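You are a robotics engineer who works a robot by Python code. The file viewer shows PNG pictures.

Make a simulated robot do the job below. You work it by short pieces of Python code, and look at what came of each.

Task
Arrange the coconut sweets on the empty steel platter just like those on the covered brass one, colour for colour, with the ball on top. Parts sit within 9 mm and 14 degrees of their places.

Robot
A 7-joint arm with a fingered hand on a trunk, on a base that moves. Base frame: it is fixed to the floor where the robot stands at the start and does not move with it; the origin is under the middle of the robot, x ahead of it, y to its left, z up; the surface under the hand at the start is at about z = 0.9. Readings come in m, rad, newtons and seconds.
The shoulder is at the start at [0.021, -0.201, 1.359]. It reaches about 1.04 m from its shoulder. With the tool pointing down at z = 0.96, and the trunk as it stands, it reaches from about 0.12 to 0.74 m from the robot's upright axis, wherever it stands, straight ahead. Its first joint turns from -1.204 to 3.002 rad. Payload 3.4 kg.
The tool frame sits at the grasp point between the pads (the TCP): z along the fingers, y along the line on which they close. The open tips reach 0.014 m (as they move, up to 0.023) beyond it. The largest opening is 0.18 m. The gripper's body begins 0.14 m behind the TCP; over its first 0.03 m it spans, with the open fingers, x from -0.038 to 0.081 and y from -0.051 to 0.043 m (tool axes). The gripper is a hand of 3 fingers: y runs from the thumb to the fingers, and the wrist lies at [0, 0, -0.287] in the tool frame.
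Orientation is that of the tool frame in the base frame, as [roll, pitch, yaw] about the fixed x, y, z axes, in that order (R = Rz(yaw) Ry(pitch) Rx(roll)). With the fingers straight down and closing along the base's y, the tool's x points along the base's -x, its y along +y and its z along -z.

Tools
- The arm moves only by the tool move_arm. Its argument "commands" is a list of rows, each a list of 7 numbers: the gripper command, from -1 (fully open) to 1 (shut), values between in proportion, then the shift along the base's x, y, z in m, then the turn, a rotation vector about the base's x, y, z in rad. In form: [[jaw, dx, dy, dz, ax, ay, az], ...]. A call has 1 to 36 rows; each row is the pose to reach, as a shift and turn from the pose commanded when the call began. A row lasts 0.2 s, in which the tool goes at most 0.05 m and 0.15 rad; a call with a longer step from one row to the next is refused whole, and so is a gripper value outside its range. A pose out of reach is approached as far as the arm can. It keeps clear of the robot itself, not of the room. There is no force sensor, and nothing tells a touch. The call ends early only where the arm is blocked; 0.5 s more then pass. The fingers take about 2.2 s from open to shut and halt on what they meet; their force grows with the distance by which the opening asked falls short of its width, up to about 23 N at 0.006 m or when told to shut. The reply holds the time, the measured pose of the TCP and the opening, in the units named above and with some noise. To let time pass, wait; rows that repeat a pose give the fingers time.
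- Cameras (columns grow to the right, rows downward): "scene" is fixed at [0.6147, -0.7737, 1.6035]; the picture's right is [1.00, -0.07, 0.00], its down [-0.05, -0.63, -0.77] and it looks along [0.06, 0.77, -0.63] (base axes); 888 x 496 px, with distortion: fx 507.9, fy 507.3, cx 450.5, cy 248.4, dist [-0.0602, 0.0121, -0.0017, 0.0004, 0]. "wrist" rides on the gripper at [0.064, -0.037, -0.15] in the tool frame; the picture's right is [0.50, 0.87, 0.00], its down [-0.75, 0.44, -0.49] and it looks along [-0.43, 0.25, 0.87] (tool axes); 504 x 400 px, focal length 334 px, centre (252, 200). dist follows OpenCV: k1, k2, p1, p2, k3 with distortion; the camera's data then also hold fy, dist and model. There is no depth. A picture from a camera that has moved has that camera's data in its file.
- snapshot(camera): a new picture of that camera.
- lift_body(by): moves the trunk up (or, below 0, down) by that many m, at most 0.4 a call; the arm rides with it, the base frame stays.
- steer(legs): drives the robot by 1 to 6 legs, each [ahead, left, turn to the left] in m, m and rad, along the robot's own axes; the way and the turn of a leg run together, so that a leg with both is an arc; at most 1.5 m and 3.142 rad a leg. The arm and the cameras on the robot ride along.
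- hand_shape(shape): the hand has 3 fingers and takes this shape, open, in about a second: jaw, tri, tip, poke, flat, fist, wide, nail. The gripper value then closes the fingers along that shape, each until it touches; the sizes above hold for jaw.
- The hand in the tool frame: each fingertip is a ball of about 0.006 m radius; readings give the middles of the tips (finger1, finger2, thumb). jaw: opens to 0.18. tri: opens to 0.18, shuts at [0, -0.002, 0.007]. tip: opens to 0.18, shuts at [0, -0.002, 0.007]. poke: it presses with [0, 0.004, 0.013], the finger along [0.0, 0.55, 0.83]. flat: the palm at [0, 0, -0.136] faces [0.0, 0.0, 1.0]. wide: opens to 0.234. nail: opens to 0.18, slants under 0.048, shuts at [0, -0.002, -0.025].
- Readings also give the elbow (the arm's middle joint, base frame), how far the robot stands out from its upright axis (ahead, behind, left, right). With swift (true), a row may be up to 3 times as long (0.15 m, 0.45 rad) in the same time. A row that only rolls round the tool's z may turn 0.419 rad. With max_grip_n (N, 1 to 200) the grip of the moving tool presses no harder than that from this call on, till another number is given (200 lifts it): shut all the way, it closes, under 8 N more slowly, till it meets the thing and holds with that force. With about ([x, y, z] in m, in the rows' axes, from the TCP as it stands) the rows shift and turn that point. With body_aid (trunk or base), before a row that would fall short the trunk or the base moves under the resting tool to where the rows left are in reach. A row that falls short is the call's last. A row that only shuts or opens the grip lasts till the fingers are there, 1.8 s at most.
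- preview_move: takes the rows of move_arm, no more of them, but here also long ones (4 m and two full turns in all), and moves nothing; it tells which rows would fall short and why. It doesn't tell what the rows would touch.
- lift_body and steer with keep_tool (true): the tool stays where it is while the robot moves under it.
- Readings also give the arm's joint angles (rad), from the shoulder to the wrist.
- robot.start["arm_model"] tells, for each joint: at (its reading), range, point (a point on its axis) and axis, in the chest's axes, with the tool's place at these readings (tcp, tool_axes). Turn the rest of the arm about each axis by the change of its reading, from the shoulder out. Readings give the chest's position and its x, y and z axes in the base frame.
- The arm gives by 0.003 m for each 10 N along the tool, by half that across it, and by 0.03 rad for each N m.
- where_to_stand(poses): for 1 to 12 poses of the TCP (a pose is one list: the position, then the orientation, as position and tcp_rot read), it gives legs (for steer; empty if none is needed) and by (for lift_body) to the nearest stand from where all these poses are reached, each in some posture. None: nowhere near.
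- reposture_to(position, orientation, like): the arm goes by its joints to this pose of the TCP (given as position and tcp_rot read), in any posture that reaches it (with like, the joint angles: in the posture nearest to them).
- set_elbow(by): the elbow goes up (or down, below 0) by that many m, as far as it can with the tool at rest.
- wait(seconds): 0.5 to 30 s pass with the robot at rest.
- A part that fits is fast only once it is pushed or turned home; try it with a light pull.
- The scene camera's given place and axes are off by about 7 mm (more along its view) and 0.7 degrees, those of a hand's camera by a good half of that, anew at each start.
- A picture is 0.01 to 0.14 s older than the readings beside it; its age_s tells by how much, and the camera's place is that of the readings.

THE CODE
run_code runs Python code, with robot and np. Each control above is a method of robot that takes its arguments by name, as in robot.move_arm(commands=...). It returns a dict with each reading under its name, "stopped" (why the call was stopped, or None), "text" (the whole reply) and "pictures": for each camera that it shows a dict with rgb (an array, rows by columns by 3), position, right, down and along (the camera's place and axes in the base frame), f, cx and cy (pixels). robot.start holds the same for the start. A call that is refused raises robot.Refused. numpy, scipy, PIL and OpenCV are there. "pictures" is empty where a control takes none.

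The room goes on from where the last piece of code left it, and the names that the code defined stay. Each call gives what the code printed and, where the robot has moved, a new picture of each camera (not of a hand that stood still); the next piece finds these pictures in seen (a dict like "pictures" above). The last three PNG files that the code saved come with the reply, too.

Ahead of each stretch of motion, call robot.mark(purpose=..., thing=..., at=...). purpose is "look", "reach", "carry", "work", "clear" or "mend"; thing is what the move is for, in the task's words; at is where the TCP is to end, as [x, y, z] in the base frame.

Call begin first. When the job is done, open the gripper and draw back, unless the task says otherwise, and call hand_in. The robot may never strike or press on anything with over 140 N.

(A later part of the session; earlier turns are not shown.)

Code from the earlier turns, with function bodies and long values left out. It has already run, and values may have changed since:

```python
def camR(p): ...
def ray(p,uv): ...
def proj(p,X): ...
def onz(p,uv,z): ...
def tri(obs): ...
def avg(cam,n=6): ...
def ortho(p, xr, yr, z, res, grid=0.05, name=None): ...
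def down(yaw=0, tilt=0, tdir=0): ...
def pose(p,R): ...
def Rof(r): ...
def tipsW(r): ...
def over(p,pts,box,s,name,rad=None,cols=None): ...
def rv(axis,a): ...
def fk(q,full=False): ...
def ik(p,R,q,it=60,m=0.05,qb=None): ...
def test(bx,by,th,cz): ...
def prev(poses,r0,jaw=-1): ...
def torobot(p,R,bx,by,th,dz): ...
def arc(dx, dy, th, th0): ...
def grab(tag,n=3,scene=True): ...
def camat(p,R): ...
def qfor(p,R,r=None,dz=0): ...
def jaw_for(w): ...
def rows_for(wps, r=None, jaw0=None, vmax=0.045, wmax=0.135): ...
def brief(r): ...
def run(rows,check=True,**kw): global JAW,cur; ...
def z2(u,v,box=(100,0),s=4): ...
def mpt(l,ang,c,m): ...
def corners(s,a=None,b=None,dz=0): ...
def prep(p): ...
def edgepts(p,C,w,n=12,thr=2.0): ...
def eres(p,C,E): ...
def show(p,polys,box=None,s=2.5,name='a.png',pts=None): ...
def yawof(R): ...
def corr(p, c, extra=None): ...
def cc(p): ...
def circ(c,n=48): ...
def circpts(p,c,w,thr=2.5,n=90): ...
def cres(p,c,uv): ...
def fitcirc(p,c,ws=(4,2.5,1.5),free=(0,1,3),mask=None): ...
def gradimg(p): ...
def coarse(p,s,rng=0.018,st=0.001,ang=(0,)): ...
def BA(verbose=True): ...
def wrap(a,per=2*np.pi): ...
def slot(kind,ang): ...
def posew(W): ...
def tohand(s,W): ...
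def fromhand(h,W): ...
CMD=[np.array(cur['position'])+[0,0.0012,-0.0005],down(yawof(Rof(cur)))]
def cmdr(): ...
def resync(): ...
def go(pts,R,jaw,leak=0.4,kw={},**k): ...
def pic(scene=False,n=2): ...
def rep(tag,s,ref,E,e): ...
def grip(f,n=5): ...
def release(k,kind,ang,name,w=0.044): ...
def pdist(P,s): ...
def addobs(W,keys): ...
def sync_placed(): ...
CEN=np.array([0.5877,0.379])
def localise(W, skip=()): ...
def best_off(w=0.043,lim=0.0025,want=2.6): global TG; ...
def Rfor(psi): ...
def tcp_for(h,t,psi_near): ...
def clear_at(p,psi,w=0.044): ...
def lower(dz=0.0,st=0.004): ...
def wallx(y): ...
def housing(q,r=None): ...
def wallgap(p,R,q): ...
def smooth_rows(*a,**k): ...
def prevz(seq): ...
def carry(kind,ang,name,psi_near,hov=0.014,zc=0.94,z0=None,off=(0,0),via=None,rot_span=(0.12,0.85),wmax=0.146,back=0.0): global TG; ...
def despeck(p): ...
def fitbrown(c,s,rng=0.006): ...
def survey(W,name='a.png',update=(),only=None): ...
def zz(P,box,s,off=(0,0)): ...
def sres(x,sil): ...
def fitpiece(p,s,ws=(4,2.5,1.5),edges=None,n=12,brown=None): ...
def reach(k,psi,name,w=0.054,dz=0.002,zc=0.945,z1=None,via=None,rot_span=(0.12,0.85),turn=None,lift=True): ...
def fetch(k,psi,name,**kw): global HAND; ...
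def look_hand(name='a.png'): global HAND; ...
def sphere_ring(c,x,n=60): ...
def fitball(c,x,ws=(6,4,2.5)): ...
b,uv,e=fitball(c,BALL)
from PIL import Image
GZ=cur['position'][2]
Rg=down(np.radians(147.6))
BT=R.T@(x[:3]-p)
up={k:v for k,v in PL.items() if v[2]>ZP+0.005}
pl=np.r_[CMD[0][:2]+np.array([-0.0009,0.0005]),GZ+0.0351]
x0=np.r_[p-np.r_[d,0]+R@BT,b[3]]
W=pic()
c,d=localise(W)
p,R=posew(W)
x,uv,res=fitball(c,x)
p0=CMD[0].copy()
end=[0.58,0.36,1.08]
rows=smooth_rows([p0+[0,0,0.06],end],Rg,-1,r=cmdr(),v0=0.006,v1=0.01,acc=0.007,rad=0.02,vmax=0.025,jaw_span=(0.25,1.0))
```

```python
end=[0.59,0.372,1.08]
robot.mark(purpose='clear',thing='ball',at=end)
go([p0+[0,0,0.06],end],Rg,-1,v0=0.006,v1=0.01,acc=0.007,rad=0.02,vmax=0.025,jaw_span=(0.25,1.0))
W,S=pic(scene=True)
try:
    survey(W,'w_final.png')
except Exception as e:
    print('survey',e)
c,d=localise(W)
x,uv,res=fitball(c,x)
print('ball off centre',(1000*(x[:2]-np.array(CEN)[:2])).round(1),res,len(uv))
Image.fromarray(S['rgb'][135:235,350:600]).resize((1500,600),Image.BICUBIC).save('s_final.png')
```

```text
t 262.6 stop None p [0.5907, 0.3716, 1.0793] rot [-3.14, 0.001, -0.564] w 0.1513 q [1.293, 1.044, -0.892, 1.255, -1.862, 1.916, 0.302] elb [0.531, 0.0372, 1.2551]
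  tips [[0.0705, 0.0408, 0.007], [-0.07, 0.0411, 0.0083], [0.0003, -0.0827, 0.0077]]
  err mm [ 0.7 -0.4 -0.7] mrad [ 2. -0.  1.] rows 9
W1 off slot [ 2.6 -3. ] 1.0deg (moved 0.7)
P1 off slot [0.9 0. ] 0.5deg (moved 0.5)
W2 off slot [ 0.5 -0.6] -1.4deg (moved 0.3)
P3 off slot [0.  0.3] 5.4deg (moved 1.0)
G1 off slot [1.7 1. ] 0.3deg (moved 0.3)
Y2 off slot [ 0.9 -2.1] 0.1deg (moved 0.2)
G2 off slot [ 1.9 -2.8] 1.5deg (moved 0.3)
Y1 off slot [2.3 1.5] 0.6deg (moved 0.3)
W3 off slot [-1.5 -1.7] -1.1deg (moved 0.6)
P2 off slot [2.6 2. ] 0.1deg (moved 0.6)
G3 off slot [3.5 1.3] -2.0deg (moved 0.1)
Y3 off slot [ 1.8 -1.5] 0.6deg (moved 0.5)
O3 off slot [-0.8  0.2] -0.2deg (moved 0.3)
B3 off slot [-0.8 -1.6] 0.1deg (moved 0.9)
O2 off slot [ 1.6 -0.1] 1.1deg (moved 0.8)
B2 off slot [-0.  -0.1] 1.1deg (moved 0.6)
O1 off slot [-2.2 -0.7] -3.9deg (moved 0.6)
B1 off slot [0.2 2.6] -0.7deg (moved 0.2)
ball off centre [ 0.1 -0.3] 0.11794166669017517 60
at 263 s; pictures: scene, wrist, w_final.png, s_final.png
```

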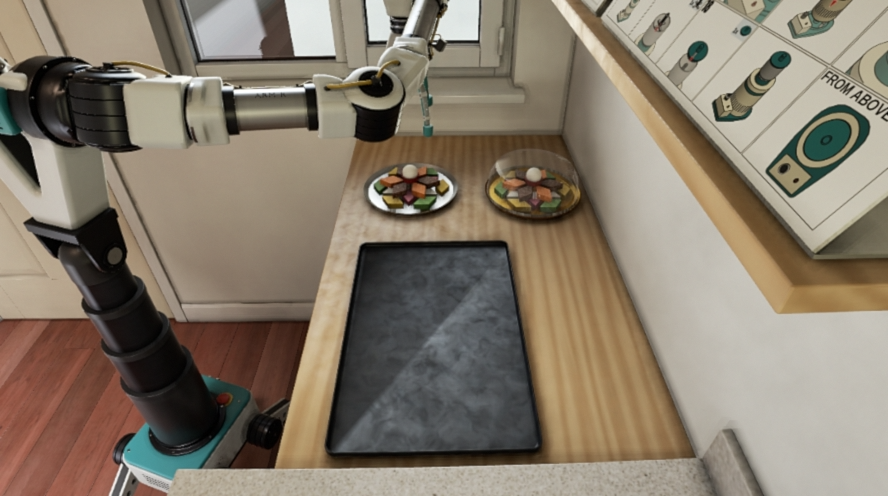

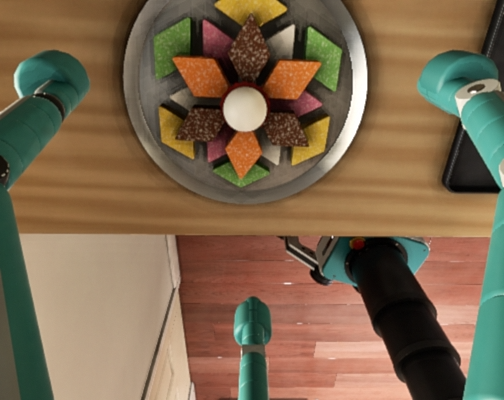

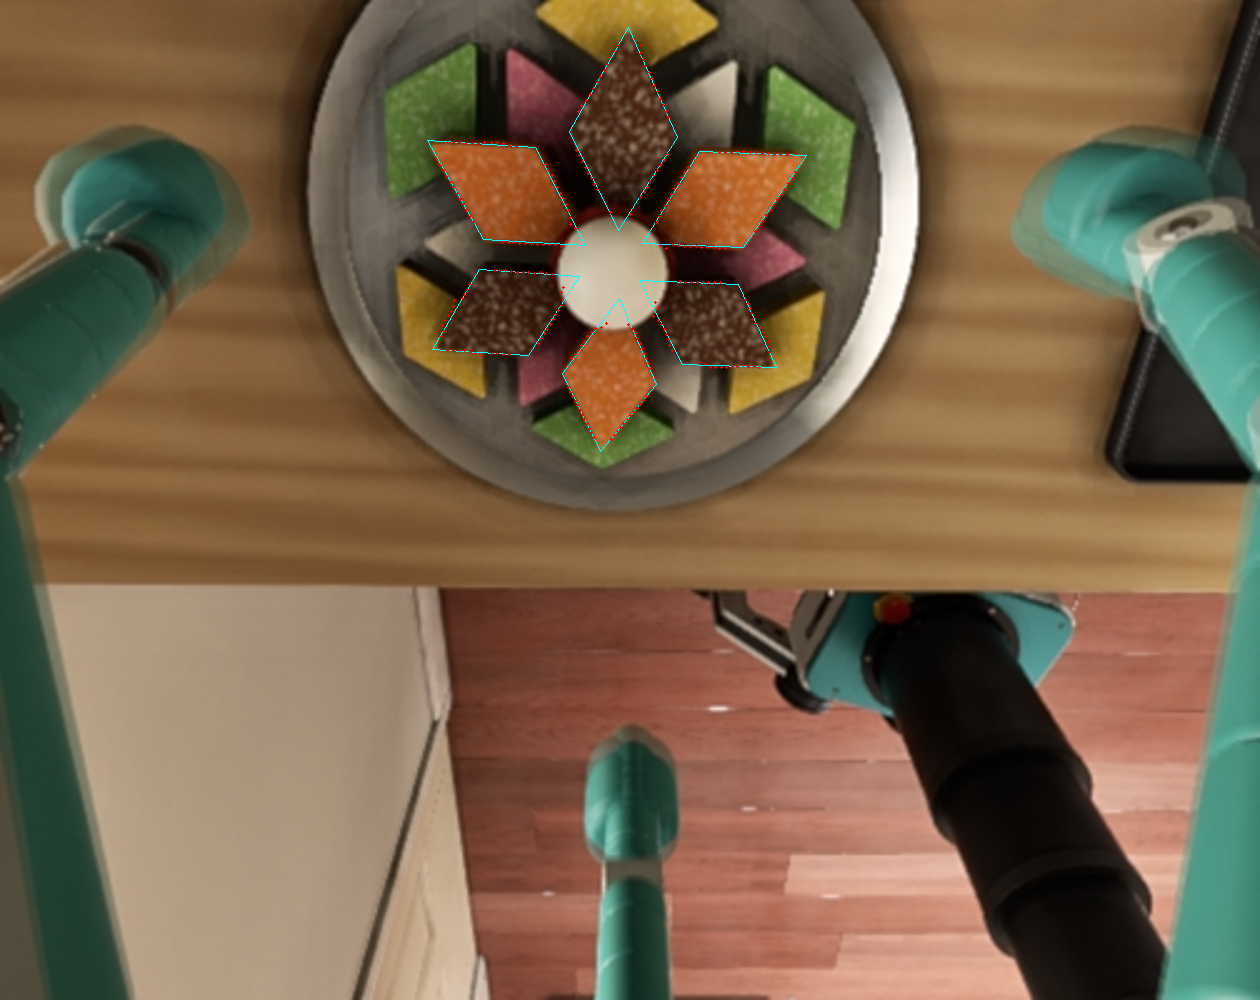

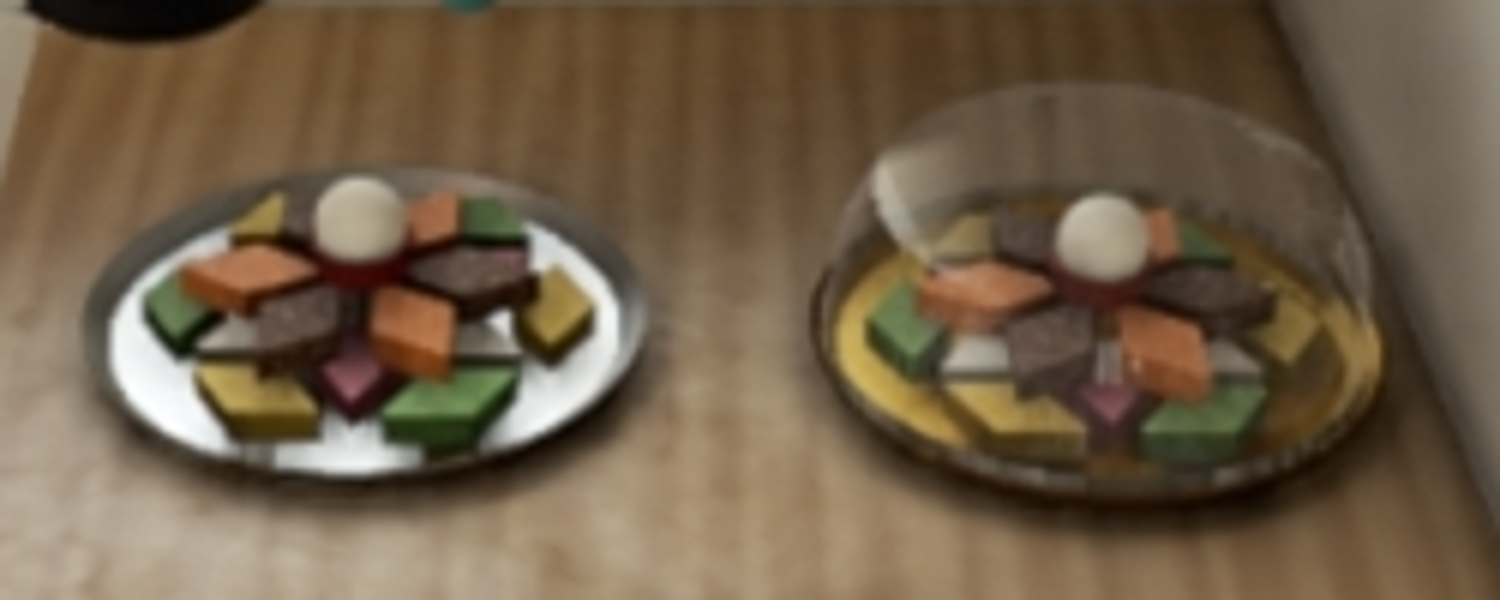

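Request:
hand_in()

```text
Handed in.
```

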